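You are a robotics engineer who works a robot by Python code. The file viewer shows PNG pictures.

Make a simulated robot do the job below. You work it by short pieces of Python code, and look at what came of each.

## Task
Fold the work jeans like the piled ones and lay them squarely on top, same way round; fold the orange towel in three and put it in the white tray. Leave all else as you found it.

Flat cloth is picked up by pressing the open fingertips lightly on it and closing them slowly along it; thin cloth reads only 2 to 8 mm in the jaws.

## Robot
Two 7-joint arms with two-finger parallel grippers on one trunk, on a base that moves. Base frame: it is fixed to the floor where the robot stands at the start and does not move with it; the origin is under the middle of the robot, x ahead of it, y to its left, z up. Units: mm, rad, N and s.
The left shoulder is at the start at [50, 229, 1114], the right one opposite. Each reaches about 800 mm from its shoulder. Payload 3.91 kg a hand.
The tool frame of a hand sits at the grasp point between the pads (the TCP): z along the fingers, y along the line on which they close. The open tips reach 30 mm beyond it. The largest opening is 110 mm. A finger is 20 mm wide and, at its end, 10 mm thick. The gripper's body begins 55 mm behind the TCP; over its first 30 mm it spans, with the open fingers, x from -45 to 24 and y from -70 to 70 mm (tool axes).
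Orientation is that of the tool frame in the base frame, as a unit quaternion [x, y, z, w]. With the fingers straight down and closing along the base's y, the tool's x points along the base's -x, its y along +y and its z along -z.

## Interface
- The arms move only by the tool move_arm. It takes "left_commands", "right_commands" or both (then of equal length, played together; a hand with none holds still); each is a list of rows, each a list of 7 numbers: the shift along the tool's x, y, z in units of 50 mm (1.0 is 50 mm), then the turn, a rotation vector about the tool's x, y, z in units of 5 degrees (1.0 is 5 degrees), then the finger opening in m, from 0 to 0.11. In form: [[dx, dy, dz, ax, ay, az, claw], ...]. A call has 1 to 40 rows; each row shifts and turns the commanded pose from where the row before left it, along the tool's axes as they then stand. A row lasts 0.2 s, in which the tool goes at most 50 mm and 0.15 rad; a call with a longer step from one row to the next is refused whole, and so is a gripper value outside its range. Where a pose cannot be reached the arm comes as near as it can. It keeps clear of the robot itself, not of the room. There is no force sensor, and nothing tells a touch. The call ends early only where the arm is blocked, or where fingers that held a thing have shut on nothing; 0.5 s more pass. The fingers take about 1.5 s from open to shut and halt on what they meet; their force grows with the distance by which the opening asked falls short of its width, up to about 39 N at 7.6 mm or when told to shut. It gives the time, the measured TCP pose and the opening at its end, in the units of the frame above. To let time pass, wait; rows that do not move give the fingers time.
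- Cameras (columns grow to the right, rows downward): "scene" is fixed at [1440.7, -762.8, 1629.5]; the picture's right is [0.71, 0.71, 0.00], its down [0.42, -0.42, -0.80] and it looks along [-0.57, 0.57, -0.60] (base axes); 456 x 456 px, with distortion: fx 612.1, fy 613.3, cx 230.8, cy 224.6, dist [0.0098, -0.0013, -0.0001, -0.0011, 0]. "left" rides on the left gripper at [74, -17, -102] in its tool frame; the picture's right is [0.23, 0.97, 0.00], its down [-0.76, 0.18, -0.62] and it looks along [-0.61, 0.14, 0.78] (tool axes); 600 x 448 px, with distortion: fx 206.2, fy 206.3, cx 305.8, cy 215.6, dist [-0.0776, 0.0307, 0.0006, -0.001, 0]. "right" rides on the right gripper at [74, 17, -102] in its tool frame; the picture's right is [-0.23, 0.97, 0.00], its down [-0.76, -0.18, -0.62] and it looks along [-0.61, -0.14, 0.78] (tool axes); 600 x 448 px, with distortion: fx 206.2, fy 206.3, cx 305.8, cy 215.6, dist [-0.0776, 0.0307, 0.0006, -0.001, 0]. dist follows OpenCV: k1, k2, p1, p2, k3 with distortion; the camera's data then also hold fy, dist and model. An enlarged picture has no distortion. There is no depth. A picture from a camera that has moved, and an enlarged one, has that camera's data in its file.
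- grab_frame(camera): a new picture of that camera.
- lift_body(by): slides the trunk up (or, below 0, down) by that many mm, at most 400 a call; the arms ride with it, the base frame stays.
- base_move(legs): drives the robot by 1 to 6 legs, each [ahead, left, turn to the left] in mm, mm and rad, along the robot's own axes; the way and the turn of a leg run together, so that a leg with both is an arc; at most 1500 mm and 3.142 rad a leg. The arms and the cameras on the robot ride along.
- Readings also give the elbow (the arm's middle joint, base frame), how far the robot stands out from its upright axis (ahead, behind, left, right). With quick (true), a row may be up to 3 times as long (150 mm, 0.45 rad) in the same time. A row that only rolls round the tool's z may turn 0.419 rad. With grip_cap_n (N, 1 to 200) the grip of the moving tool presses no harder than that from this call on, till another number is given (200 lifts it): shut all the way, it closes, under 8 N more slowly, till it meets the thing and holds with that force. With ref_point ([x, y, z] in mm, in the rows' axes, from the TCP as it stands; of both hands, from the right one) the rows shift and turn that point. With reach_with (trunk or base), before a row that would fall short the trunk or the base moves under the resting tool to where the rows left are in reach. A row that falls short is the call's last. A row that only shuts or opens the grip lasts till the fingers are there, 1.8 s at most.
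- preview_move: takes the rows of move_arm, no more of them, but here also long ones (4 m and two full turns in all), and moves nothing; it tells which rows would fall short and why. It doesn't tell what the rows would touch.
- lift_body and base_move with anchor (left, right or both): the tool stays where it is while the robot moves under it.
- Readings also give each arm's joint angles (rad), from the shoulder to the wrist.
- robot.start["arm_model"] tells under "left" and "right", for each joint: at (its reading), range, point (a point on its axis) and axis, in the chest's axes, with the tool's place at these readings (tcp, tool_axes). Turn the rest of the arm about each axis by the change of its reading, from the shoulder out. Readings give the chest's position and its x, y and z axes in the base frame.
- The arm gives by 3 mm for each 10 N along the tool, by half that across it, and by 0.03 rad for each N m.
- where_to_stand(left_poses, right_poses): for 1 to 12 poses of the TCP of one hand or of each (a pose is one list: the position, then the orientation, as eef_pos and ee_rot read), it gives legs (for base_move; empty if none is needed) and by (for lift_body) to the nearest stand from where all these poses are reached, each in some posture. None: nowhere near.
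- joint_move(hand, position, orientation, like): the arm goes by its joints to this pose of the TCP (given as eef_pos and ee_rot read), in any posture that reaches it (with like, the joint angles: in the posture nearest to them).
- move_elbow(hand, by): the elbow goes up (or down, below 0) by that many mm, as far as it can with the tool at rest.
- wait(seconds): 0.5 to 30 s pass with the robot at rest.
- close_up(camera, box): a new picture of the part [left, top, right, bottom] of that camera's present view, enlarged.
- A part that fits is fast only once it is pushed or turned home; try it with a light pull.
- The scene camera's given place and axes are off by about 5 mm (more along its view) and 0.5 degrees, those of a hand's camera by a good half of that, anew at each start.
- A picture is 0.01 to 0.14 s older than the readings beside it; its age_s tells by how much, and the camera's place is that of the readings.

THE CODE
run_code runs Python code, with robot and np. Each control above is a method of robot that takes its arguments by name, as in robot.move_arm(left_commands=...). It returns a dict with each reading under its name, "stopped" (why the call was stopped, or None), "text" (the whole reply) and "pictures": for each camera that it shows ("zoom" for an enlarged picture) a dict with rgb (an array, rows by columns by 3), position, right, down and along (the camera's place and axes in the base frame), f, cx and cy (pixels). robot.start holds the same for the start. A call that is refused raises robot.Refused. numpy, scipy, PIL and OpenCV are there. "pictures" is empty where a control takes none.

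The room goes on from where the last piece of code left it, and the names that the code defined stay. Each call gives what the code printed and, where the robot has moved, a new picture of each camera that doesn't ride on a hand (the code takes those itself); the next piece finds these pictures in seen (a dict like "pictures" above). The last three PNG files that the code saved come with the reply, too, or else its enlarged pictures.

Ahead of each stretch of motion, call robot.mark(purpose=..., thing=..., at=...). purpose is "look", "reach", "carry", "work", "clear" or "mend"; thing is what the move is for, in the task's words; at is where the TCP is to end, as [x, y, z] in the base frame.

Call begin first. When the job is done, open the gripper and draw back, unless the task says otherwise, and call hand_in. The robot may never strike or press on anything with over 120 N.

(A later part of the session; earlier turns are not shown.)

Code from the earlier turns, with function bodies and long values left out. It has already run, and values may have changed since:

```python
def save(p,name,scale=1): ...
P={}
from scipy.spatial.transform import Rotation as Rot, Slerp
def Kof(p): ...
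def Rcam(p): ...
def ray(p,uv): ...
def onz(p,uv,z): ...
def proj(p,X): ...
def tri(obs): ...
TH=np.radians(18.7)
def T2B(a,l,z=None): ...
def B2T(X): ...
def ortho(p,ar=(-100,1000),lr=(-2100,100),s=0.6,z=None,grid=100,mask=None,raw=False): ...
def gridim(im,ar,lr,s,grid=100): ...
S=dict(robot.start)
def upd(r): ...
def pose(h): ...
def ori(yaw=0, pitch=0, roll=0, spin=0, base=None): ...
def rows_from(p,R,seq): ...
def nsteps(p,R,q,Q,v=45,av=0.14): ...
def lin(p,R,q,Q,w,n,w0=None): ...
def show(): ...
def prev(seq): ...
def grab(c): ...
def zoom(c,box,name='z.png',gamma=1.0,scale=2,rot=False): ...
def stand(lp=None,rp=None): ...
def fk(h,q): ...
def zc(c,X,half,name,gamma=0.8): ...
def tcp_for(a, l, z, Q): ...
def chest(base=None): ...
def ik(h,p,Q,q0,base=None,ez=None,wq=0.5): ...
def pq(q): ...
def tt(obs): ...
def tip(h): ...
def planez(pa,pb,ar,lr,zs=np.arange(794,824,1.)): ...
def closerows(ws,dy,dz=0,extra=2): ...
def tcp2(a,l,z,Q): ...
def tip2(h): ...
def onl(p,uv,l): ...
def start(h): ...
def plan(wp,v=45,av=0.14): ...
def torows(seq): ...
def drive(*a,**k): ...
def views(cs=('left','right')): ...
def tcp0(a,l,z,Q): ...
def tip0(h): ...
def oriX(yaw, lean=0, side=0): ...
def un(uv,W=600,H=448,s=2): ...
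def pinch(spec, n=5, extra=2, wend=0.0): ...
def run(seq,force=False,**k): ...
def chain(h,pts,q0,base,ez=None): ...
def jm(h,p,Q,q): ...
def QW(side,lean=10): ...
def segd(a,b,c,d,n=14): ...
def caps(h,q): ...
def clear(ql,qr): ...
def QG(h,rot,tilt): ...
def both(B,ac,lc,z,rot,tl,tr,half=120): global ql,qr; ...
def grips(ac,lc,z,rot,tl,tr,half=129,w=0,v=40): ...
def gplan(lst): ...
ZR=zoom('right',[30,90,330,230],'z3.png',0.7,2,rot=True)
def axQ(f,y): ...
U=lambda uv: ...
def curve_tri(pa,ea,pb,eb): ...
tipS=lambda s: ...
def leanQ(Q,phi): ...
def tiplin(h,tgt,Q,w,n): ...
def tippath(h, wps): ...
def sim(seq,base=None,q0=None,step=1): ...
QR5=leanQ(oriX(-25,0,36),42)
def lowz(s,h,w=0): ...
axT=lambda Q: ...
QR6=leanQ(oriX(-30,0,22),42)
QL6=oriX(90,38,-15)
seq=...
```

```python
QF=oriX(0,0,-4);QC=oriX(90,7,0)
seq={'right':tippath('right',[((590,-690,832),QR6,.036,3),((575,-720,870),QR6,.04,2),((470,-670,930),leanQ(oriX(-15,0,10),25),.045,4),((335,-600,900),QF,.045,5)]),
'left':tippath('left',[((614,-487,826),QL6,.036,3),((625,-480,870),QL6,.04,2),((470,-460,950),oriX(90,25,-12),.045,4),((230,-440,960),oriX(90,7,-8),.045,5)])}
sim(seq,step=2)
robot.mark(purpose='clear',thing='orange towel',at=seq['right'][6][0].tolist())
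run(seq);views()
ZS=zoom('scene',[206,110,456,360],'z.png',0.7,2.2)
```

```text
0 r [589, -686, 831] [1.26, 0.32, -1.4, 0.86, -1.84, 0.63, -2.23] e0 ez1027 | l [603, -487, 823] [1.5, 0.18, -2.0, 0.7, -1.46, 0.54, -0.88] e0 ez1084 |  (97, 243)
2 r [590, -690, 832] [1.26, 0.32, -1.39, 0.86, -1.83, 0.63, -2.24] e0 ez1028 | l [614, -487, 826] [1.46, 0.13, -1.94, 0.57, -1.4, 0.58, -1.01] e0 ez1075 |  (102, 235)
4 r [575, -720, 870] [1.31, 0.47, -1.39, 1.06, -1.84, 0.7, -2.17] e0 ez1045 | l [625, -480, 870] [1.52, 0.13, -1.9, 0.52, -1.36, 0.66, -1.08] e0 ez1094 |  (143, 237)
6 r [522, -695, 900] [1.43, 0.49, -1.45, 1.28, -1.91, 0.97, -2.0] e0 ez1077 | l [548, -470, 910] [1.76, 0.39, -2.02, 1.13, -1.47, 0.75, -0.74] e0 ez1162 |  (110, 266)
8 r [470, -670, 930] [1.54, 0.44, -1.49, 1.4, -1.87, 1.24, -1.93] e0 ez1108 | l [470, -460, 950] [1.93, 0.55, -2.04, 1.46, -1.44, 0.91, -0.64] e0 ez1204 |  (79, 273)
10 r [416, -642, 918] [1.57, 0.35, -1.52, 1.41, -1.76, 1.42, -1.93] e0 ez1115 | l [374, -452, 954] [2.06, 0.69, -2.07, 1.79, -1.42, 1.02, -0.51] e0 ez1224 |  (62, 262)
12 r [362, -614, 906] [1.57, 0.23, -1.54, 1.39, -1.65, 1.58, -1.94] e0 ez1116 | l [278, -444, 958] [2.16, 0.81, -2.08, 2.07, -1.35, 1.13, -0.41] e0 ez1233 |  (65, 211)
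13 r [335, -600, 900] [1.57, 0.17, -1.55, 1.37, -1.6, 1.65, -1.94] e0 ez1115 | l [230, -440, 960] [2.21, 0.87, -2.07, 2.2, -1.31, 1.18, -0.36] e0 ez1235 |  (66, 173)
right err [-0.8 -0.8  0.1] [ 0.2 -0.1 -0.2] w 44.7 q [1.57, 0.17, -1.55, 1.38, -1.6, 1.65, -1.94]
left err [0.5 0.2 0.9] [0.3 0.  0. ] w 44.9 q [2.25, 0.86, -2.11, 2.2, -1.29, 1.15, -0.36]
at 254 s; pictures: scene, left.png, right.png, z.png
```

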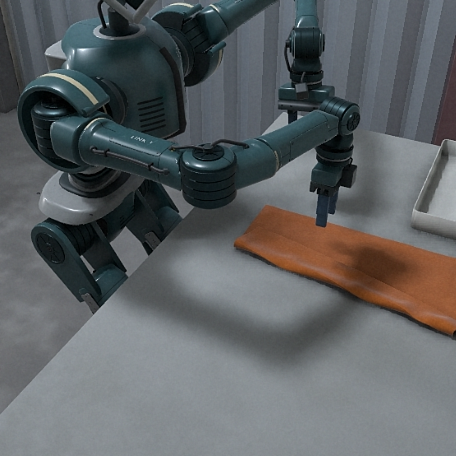

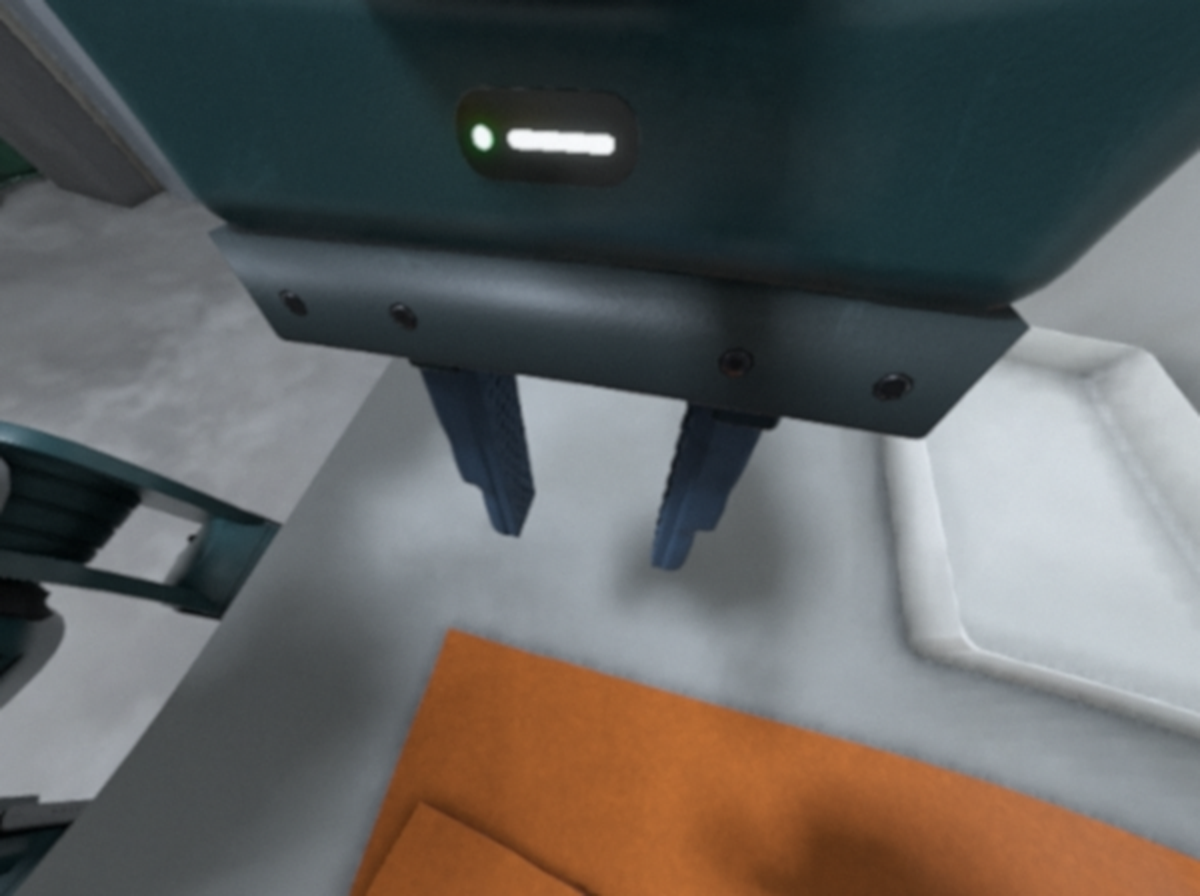

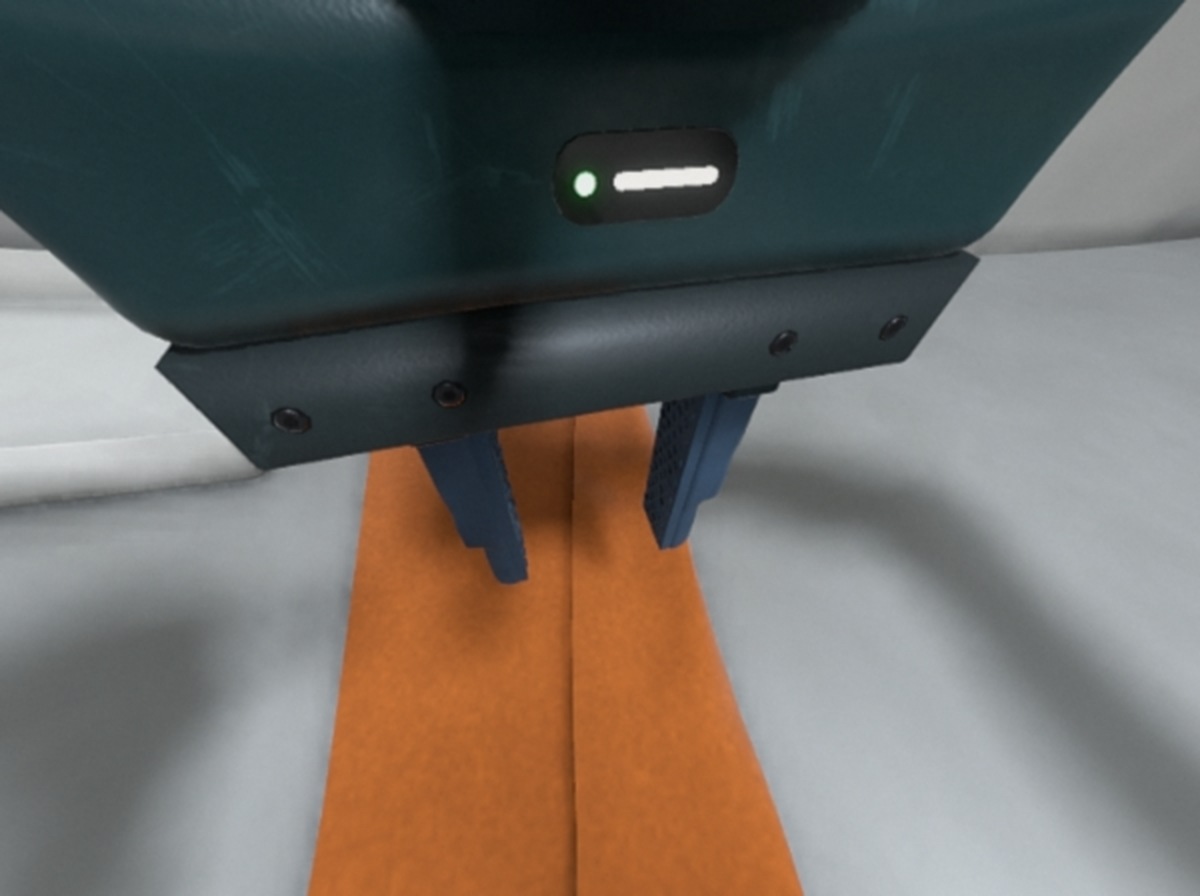

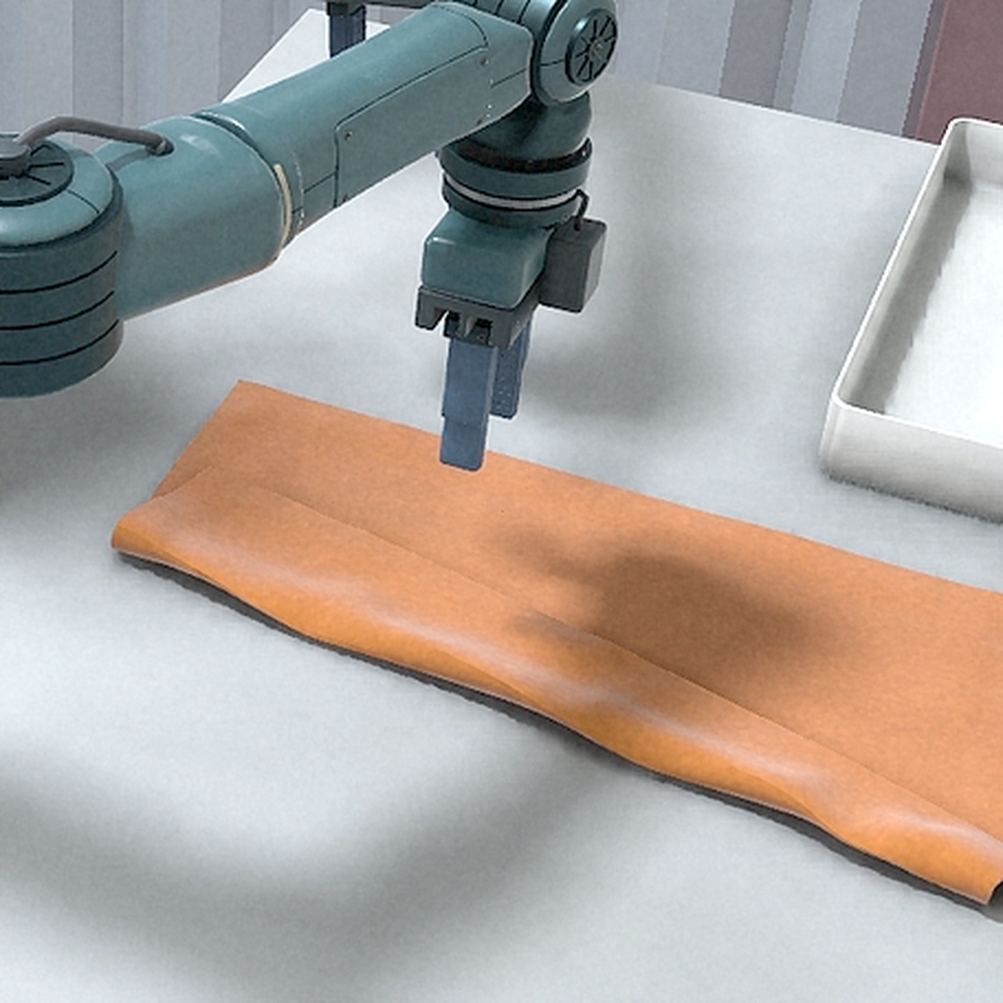

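```python
ortho(ZS,(60,700),(-800,-400),1.5,z=806,grid=50).save('o.png')
ortho(P['right'],(60,700),(-800,-400),1.5,z=807,grid=50).save('o2.png')
ortho(P['left'],(60,700),(-800,-400),1.5,z=804,grid=50).save('o3.png')
```

```text
at 254 s; pictures: o.png, o2.png, o3.png
```

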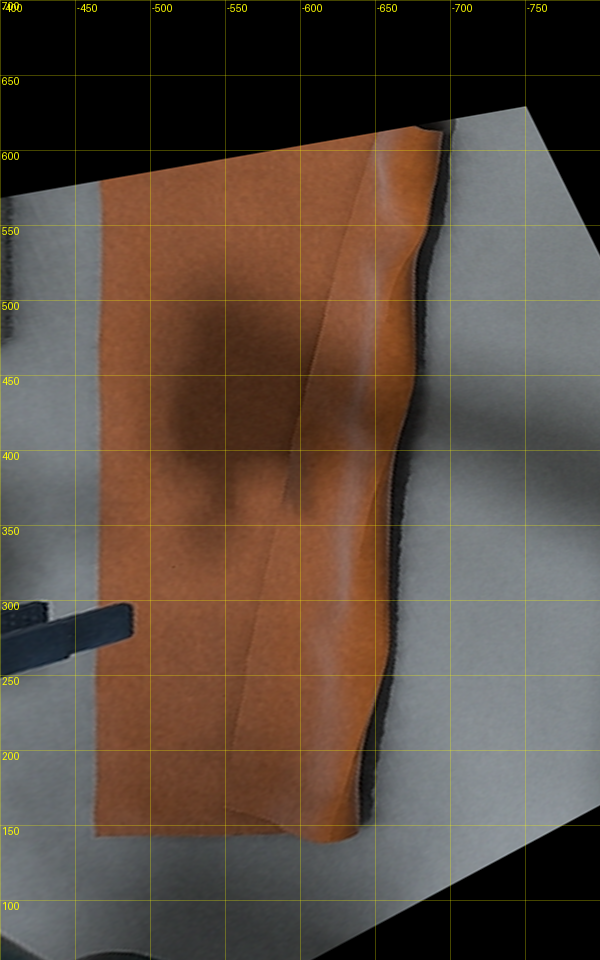

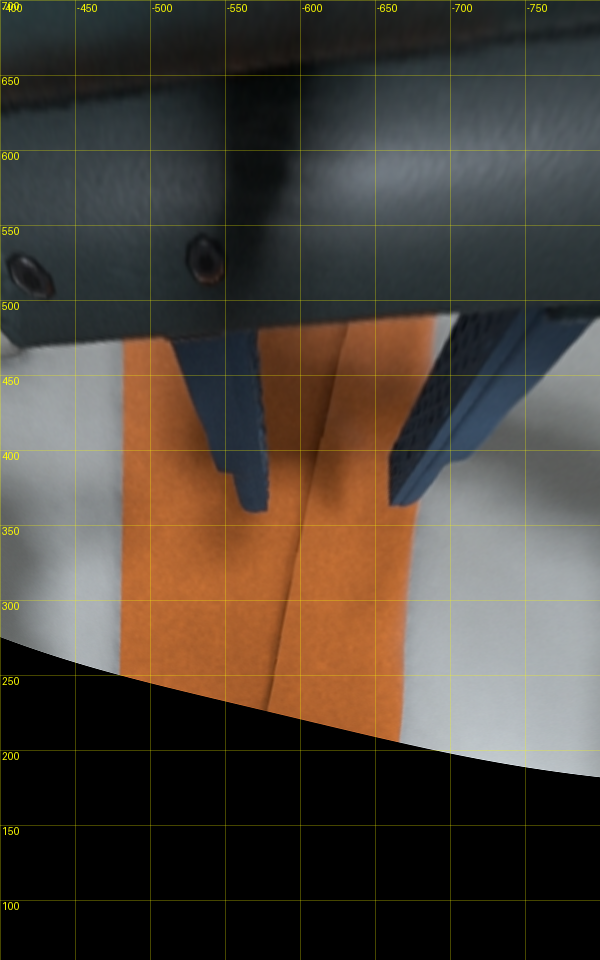

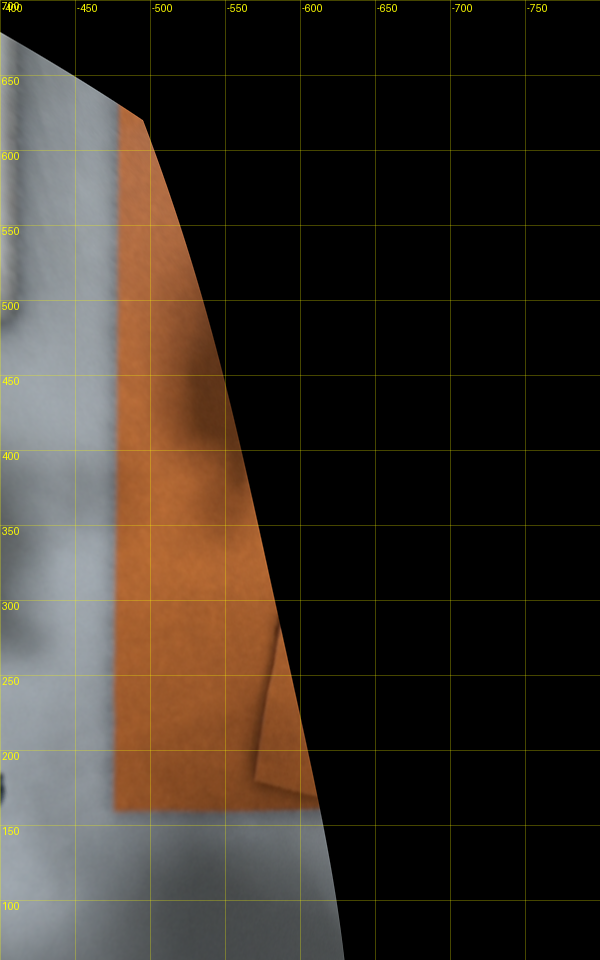

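```python
qr0=np.array(S['right_joint angles']);ql0=np.array(S['left_joint angles'])
def yawQ(yaw,tilt=0):
    # closing line at heading yaw+90; tilt>0 points the fingers away from the finger on that heading
    return Rot.from_euler('z',np.radians(yaw))*oriX(0,0,-tilt)
for yaw in(45,60,70,80):
    Q=yawQ(yaw,2);q,e,el=ik('right',tcp0(190,-585,806,Q),Q,qr0)
    for l in(-440,-400):
        Ql=oriX(90,7,-8);q2,_,_=ik('left',tcp0(200,l,940,Ql),Ql,ql0);print(yaw,pq(q),round(e,1),el,l,clear(q2,q),axT(Q))
```

```text
45 [1.42, 0.22, -1.72, 1.9, -1.79, 1.47, -2.22] 0.0 [ 203.6 -876.7 1067.8] -440 (31, 128) [[-0.71, -0.71, 0.0], [-0.71, 0.71, -0.03], [0.02, -0.02, -1.0]]
45 [1.42, 0.22, -1.72, 1.9, -1.79, 1.47, -2.22] 0.0 [ 203.6 -876.7 1067.8] -400 (66, 128) [[-0.71, -0.71, 0.0], [-0.71, 0.71, -0.03], [0.02, -0.02, -1.0]]
60 [1.44, 0.23, -1.74, 1.91, -1.79, 1.45, -2.48] 0.0 [ 204.1 -877.5 1072.2] -440 (33, 130) [[-0.5, -0.87, -0.0], [-0.87, 0.5, -0.03], [0.03, -0.02, -1.0]]
60 [1.44, 0.23, -1.74, 1.91, -1.79, 1.45, -2.48] 0.0 [ 204.1 -877.5 1072.2] -400 (67, 130) [[-0.5, -0.87, -0.0], [-0.87, 0.5, -0.03], [0.03, -0.02, -1.0]]
70 [1.45, 0.23, -1.75, 1.91, -1.78, 1.43, -2.65] 0.0 [ 204.4 -878.2 1075.1] -440 (34, 127) [[-0.34, -0.94, 0.0], [-0.94, 0.34, -0.03], [0.03, -0.01, -1.0]]
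70 [1.45, 0.23, -1.75, 1.91, -1.78, 1.43, -2.65] 0.0 [ 204.4 -878.2 1075.1] -400 (69, 127) [[-0.34, -0.94, 0.0], [-0.94, 0.34, -0.03], [0.03, -0.01, -1.0]]
80 [1.46, 0.23, -1.76, 1.92, -1.78, 1.42, -2.82] 0.0 [ 204.6 -879.  1077.8] -440 (35, 125) [[-0.17, -0.98, 0.0], [-0.98, 0.17, -0.03], [0.03, -0.01, -1.0]]
80 [1.46, 0.23, -1.76, 1.92, -1.78, 1.42, -2.82] 0.0 [ 204.6 -879.  1077.8] -400 (70, 125) [[-0.17, -0.98, 0.0], [-0.98, 0.17, -0.03], [0.03, -0.01, -1.0]]
at 254 s; pictures: none, as the robot has not moved
```

```python
QD=yawQ(70,2)
seq={'right':tippath('right',[((200,-587,860),yawQ(62,2),.036,6),((186,-585,826),QD,.034,2)]),
'left':tippath('left',[((195,-410,940),oriX(90,7,-10),.045,6),((190,-405,935),oriX(90,7,-10),.045,2)])}
robot.mark(purpose='reach',thing='orange towel, corner of the folded-over strip',at=tcp0(186,-585,805,QD).tolist())
run(seq);views()
ZR=zoom('right',[230,100,390,240],'z.png',1.0,2,rot=True)
ortho(ZR,(130,260),(-660,-520),6,z=807.5,grid=10).save('o.png')
```

```text
Traceback (most recent call last):
  File "code119", line 5, in <module>
    run(seq);views()
    ~~~^^^^^
  File "code46", line 10, in run
    r=upd(robot.move_arm(**rows,**k))
          ~~~~~~~~~~~~~~^^^^^^^^^^^^
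Refused: row 1 steps farther than a row can; nothing moved
at 254 s; pictures: scene
```

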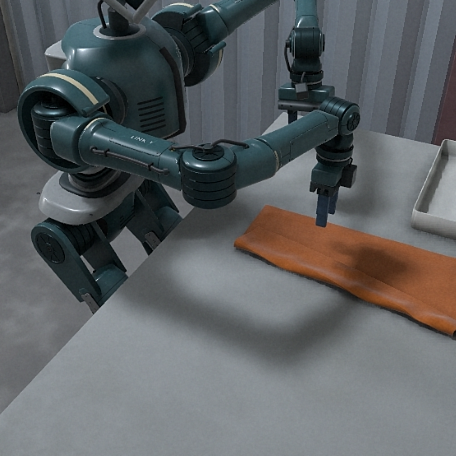

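```python
seq={'right':tippath('right',[((200,-587,860),yawQ(60,2),.036,8),((186,-585,826),QD,.034,2)]),
'left':tippath('left',[((195,-410,940),oriX(90,7,-10),.045,5),((190,-405,935),oriX(90,7,-10),.045,5)])}
run(seq);views()
ZR=zoom('right',[230,100,390,240],'z.png',1.0,2,rot=True)
ortho(ZR,(130,260),(-660,-520),6,z=807.5,grid=10).save('o.png')
```

```text
right err [-0.9 -0.5 -0.6] [ 0.  -0.3 -0.2] w 35.7 q [1.45, 0.24, -1.69, 1.95, -1.77, 1.49, -2.64]
left err [ 0.3 -0.1 -0.6] [-0.1  0.  -0. ] w 44.9 q [2.25, 1.08, -2.18, 2.37, -1.4, 1.16, -0.38]
at 257 s; pictures: scene, right.png, z.png, o.png
```

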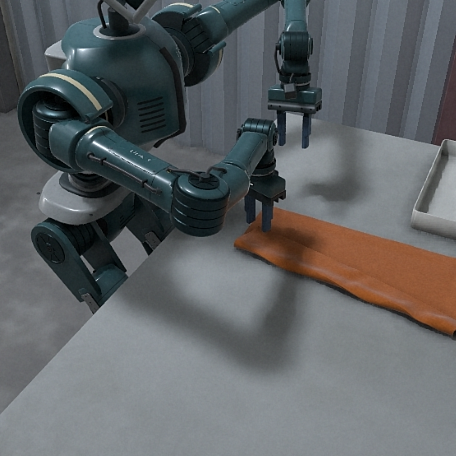

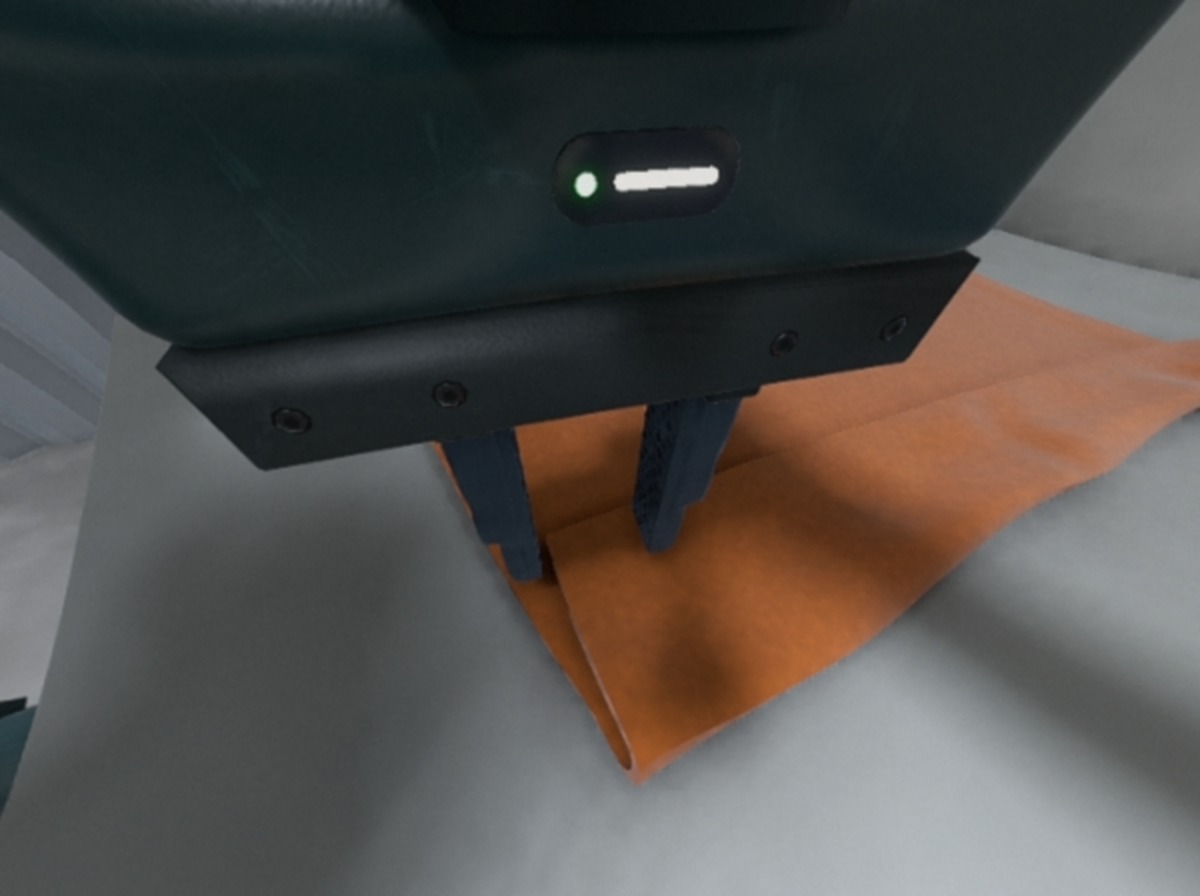

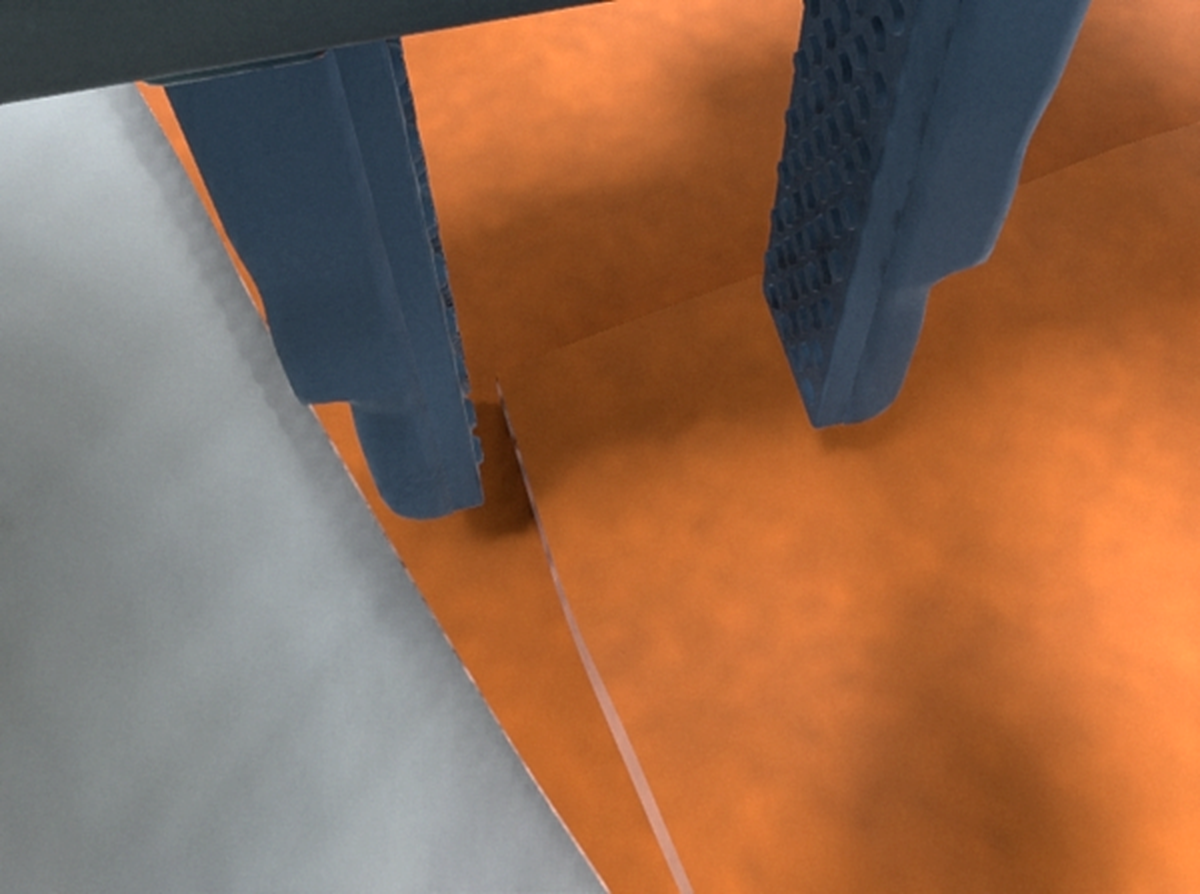

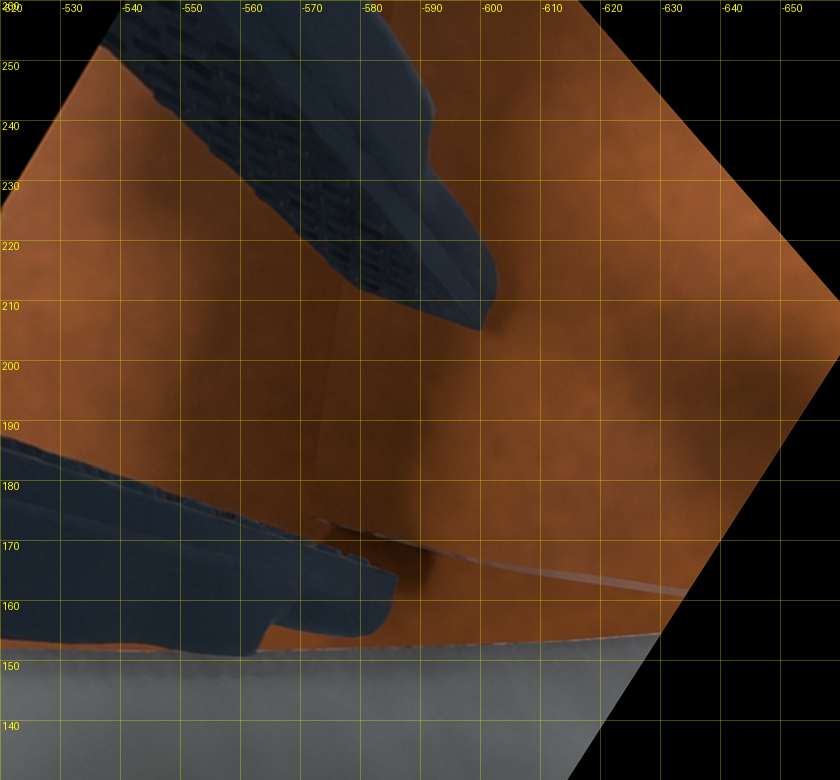

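```python
run({'right':tippath('right',[((181.5,-588,812),QD,.034,2),((181.5,-588,804.5),QD,.034,2)])})
print(tip0('right'))
ZR=zoom('right',[250,120,360,220],'z.png',0.8,2,rot=True)
u=proj(P['scene'],T2B(170,-575,810))[0];print(u)
ZS=zoom('scene',[u[0]-25,u[1]-28,u[0]+25,u[1]+22],'z2.png',0.8,2.2)
```

```text
right err [-0.5 -0.4  0.5] [ 0.2 -0.3 -0.2] w 32.8 q [1.42, 0.24, -1.73, 1.95, -1.82, 1.46, -2.63]
[ 181.2 -588.3  805. ]
[256.7 231.8]
at 258 s; pictures: scene, z.png, z2.png
```

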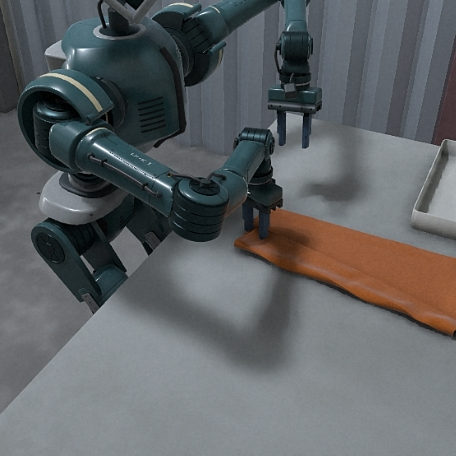

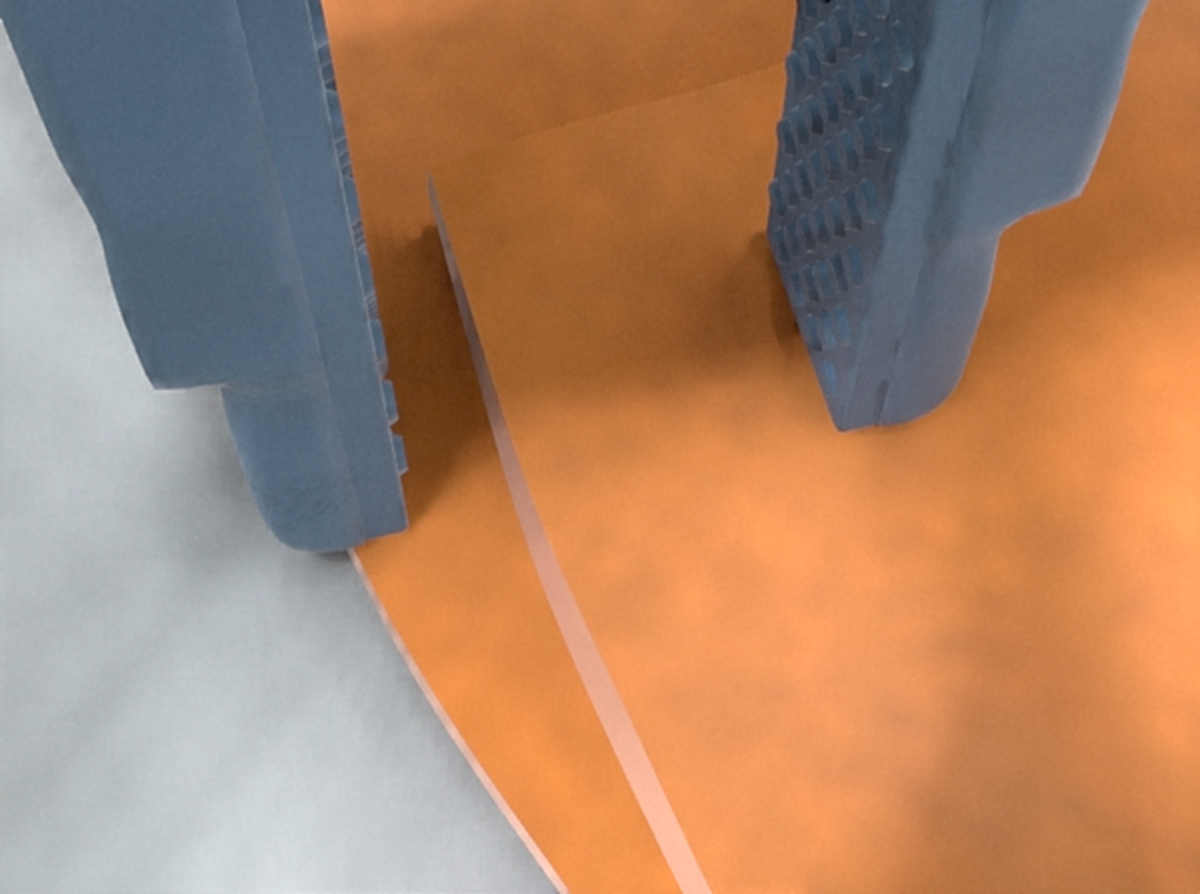

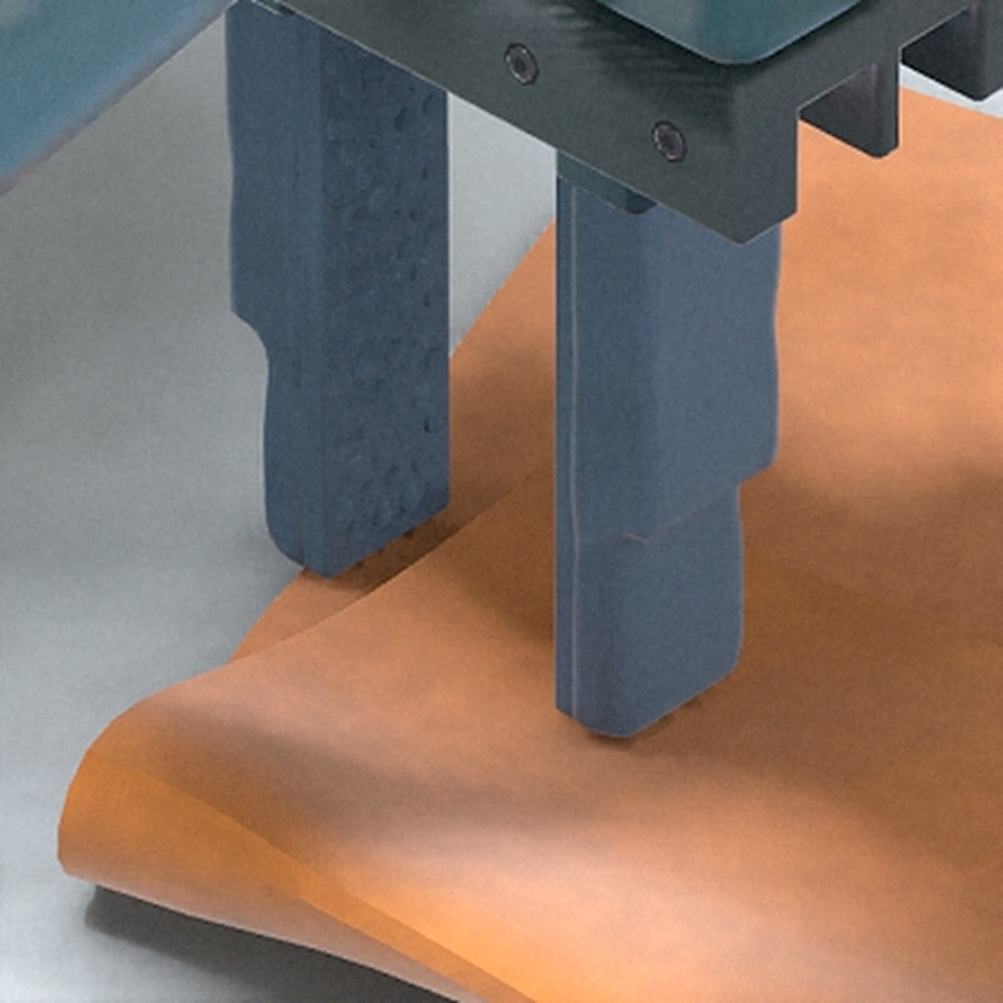

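```python
pinch({'right':((14.2,-5.2,0),.0328)},n=6,extra=3)
ZR=zoom('right',[250,120,360,220],'z.png',0.8,2,rot=True)
ZS=zoom('scene',[u[0]-25,u[1]-28,u[0]+25,u[1]+22],'z2.png',0.8,2.2)
```

```text
right err [-1.  -0.1  0.7] [ 0.  -0.1 -0.2] w 5.8 q [1.42, 0.26, -1.72, 1.92, -1.8, 1.46, -2.68]
at 260 s; pictures: scene, z.png, z2.png
```

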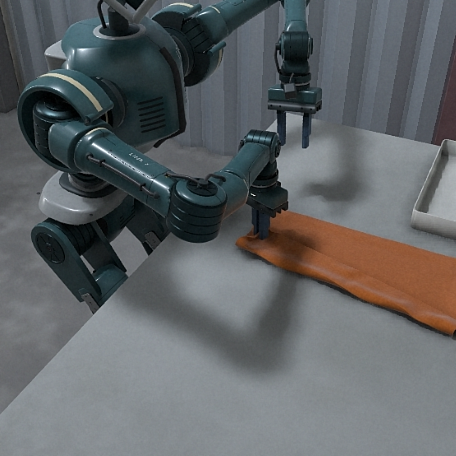

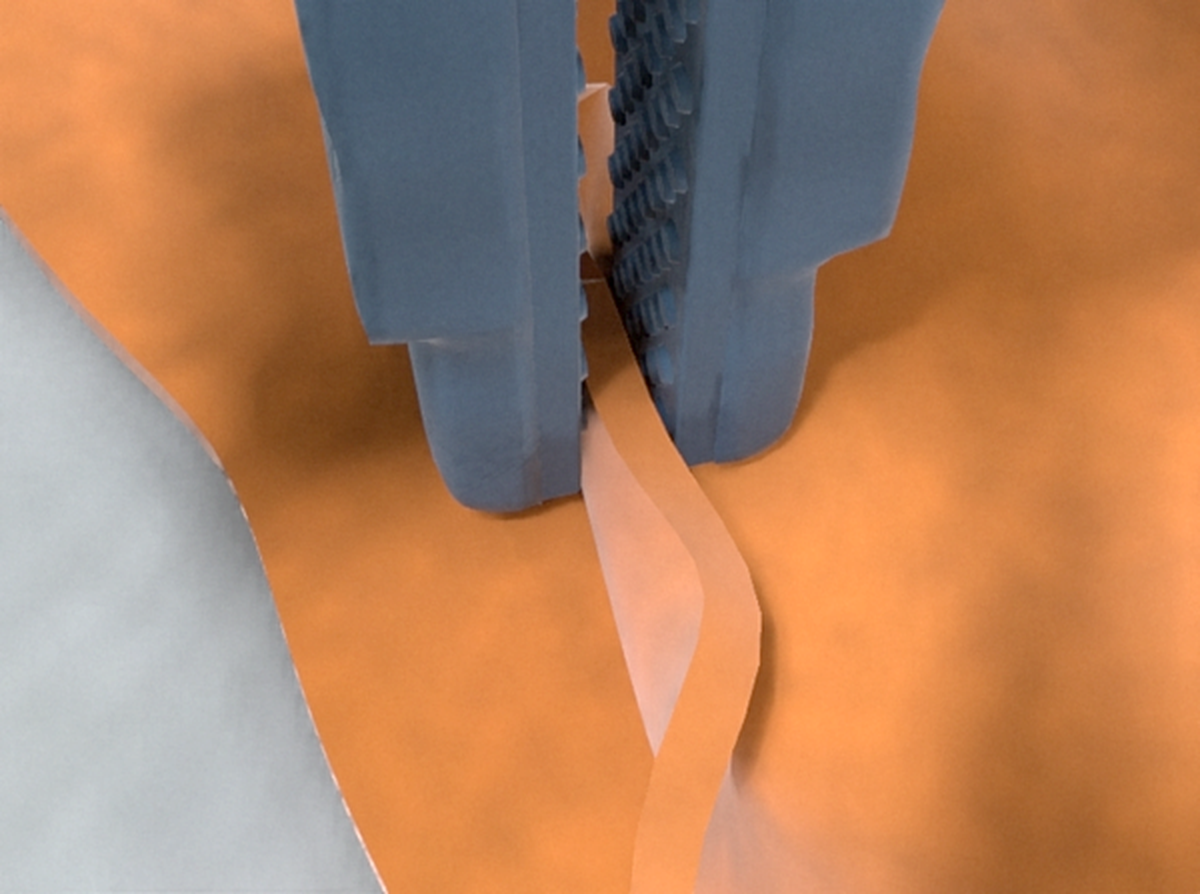

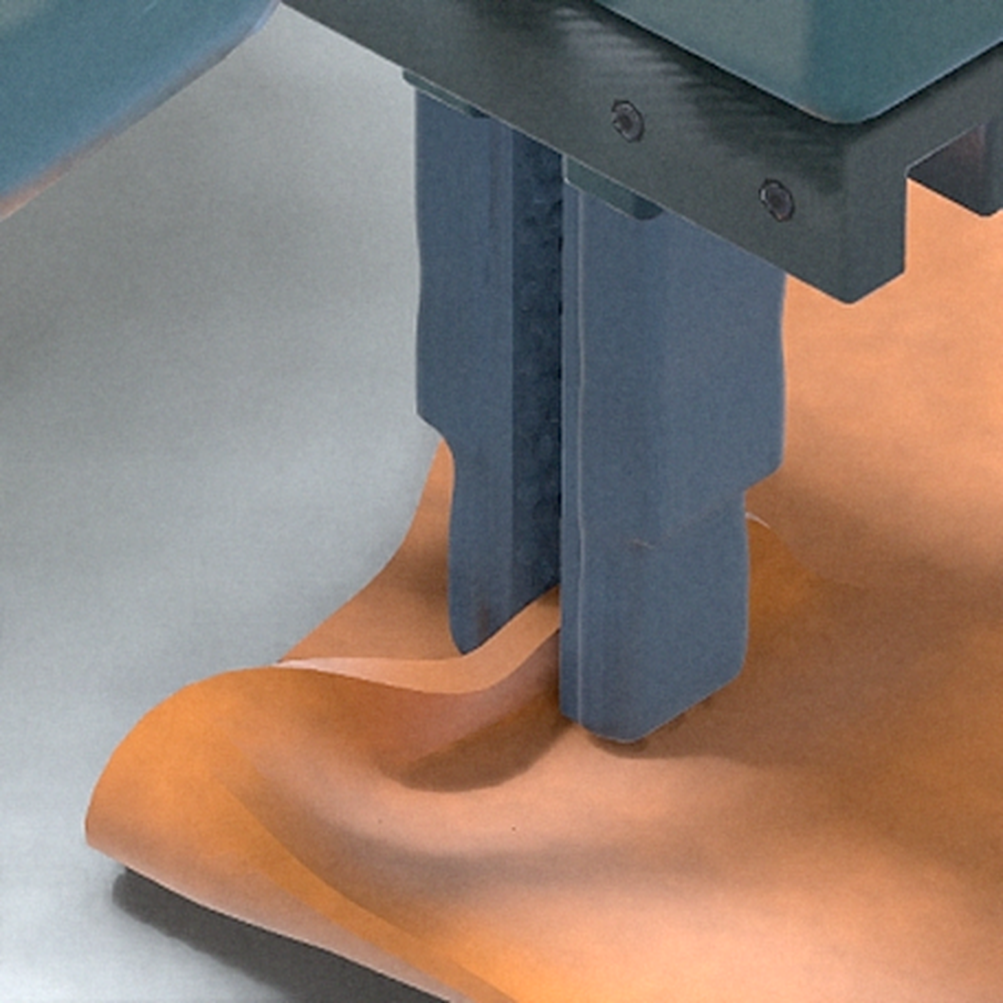

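```python
robot.mark(purpose='work',thing='orange towel, turn the strip out',at=T2B(180,-745,860).tolist())
run({'right':tippath('right',[((194,-600,850),yawQ(55,2),0,3)])})
ZR=zoom('right',[200,60,420,250],'z.png',0.8,2,rot=True)
ZS=zoom('scene',[u[0]-40,u[1]-40,u[0]+50,u[1]+50],'z2.png',0.8,2.2)
```

```text
right err [-0.7 -0.7 -0.2] [ 0.  -0.2 -0. ] w 2.9 q [1.48, 0.29, -1.64, 1.97, -1.71, 1.54, -2.41]
at 261 s; pictures: scene, z.png, z2.png
```

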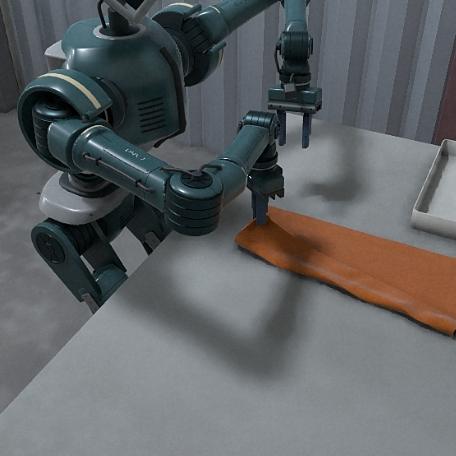

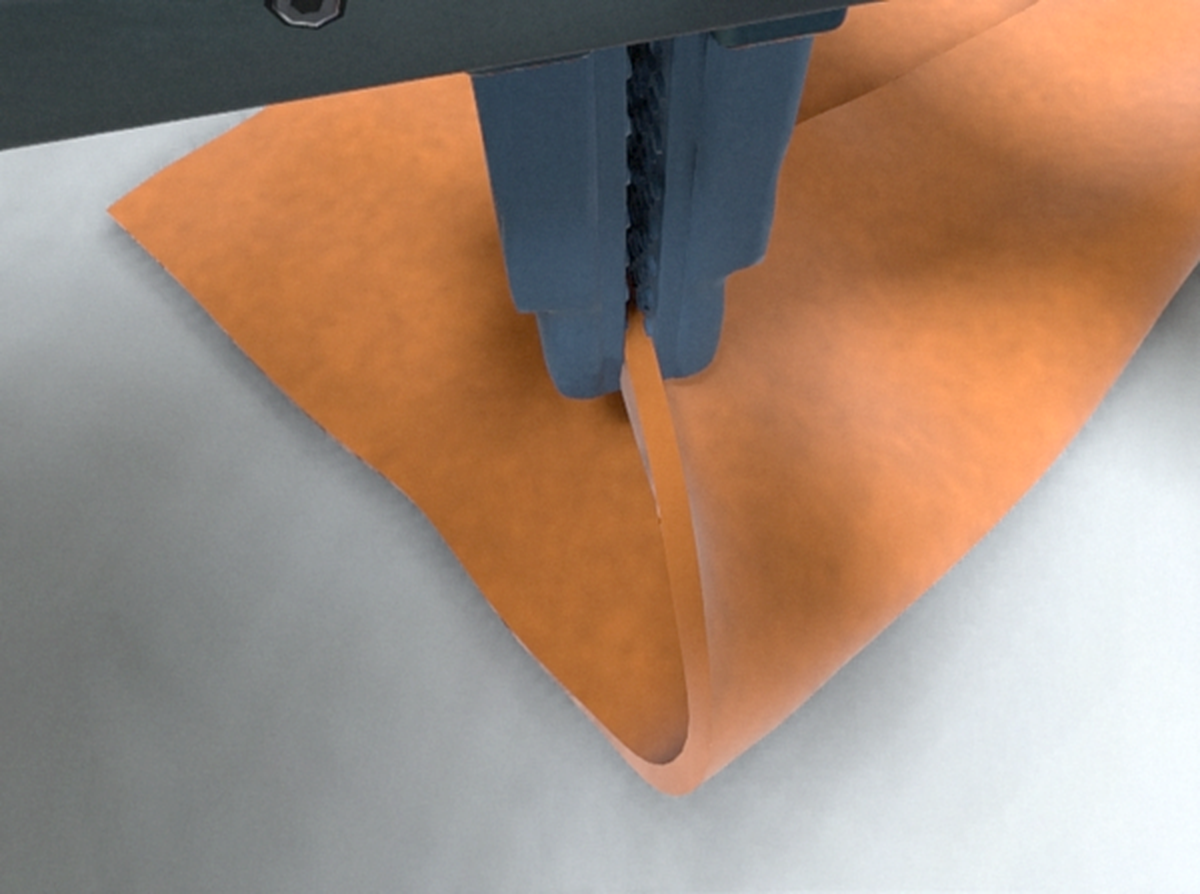

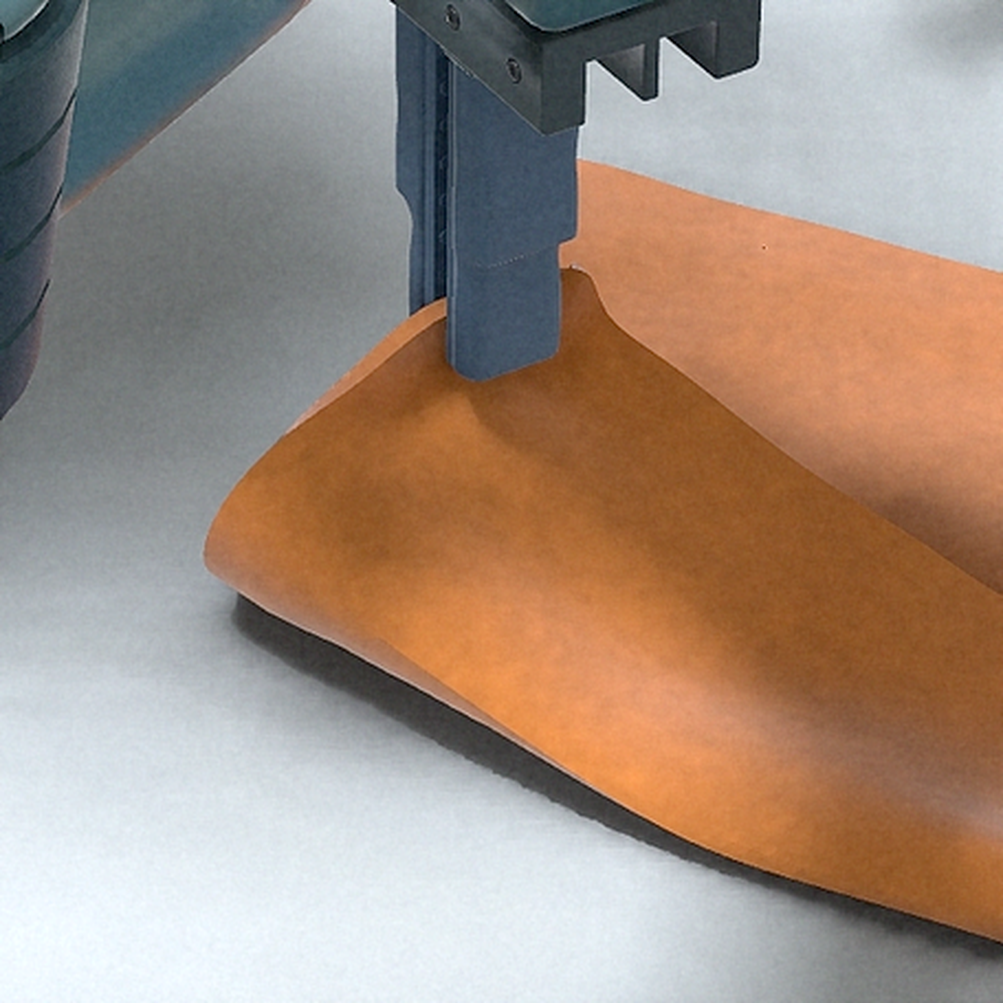

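```python
QC=oriX(90,6,0)
seq={'right':tippath('right',[((194,-640,885),yawQ(20,0),0,5),((186,-690,885),yawQ(-28,0),0,6),((174,-732,842),yawQ(-88,0),0,8)]),
'left':tippath('left',[((190,-405,930),oriX(90,7,-10),.045,5),((182,-440,900),oriX(90,7,-5),.045,6),((170,-492,835),QC,.042,8)])}
sim(seq,step=3)
run(seq);views()
ZS=zoom('scene',[206,130,456,380],'z.png',0.7,2.2)
```

```text
0 r [194, -608, 857] [1.49, 0.32, -1.62, 1.98, -1.69, 1.55, -2.3] e0 ez1090 | l [190, -405, 934] [2.25, 1.08, -2.18, 2.37, -1.4, 1.15, -0.38] e0 ez1207 |  (77, 132)
3 r [194, -632, 878] [1.51, 0.41, -1.57, 2.04, -1.64, 1.58, -1.98] e0 ez1097 | l [190, -405, 931] [2.24, 1.08, -2.19, 2.37, -1.41, 1.15, -0.37] e0 ez1206 |  (93, 123)
6 r [191, -657, 885] [1.51, 0.5, -1.55, 2.1, -1.62, 1.59, -1.6] e0 ez1099 | l [187, -417, 920] [2.21, 1.0, -2.19, 2.38, -1.46, 1.12, -0.29] e0 ez1214 |  (86, 119)
9 r [187, -682, 885] [1.5, 0.59, -1.54, 2.16, -1.62, 1.6, -1.21] e0 ez1098 | l [183, -434, 905] [2.17, 0.88, -2.19, 2.39, -1.52, 1.1, -0.16] e0 ez1223 |  (85, 127)
12 r [183, -700, 874] [1.48, 0.66, -1.55, 2.21, -1.65, 1.59, -0.84] e0 ez1092 | l [179, -453, 884] [2.1, 0.76, -2.19, 2.38, -1.59, 1.07, -0.03] e0 ez1225 |  (83, 119)
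15 r [179, -716, 858] [1.43, 0.71, -1.57, 2.24, -1.71, 1.57, -0.47] e0 ez1081 | l [175, -473, 859] [2.02, 0.63, -2.19, 2.35, -1.67, 1.05, 0.09] e0 ez1219 |  (57, 107)
18 r [174, -732, 842] [1.38, 0.77, -1.58, 2.27, -1.76, 1.55, -0.11] e0 ez1071 | l [170, -492, 835] [1.95, 0.5, -2.19, 2.31, -1.72, 1.05, 0.2] e0 ez1208 |  (49, 99)
right err [ 0.3 -0.6 -0.4] [ 0.1  0.1 -0.3] w 2.6 q [1.38, 0.78, -1.57, 2.27, -1.76, 1.55, -0.12]
left err [ 0.3  0.  -0.7] [-0.1  0.1 -0.2] w 42.0 q [1.91, 0.53, -2.15, 2.31, -1.74, 1.09, 0.19]
at 266 s; pictures: scene, left.png, right.png, z.png
```

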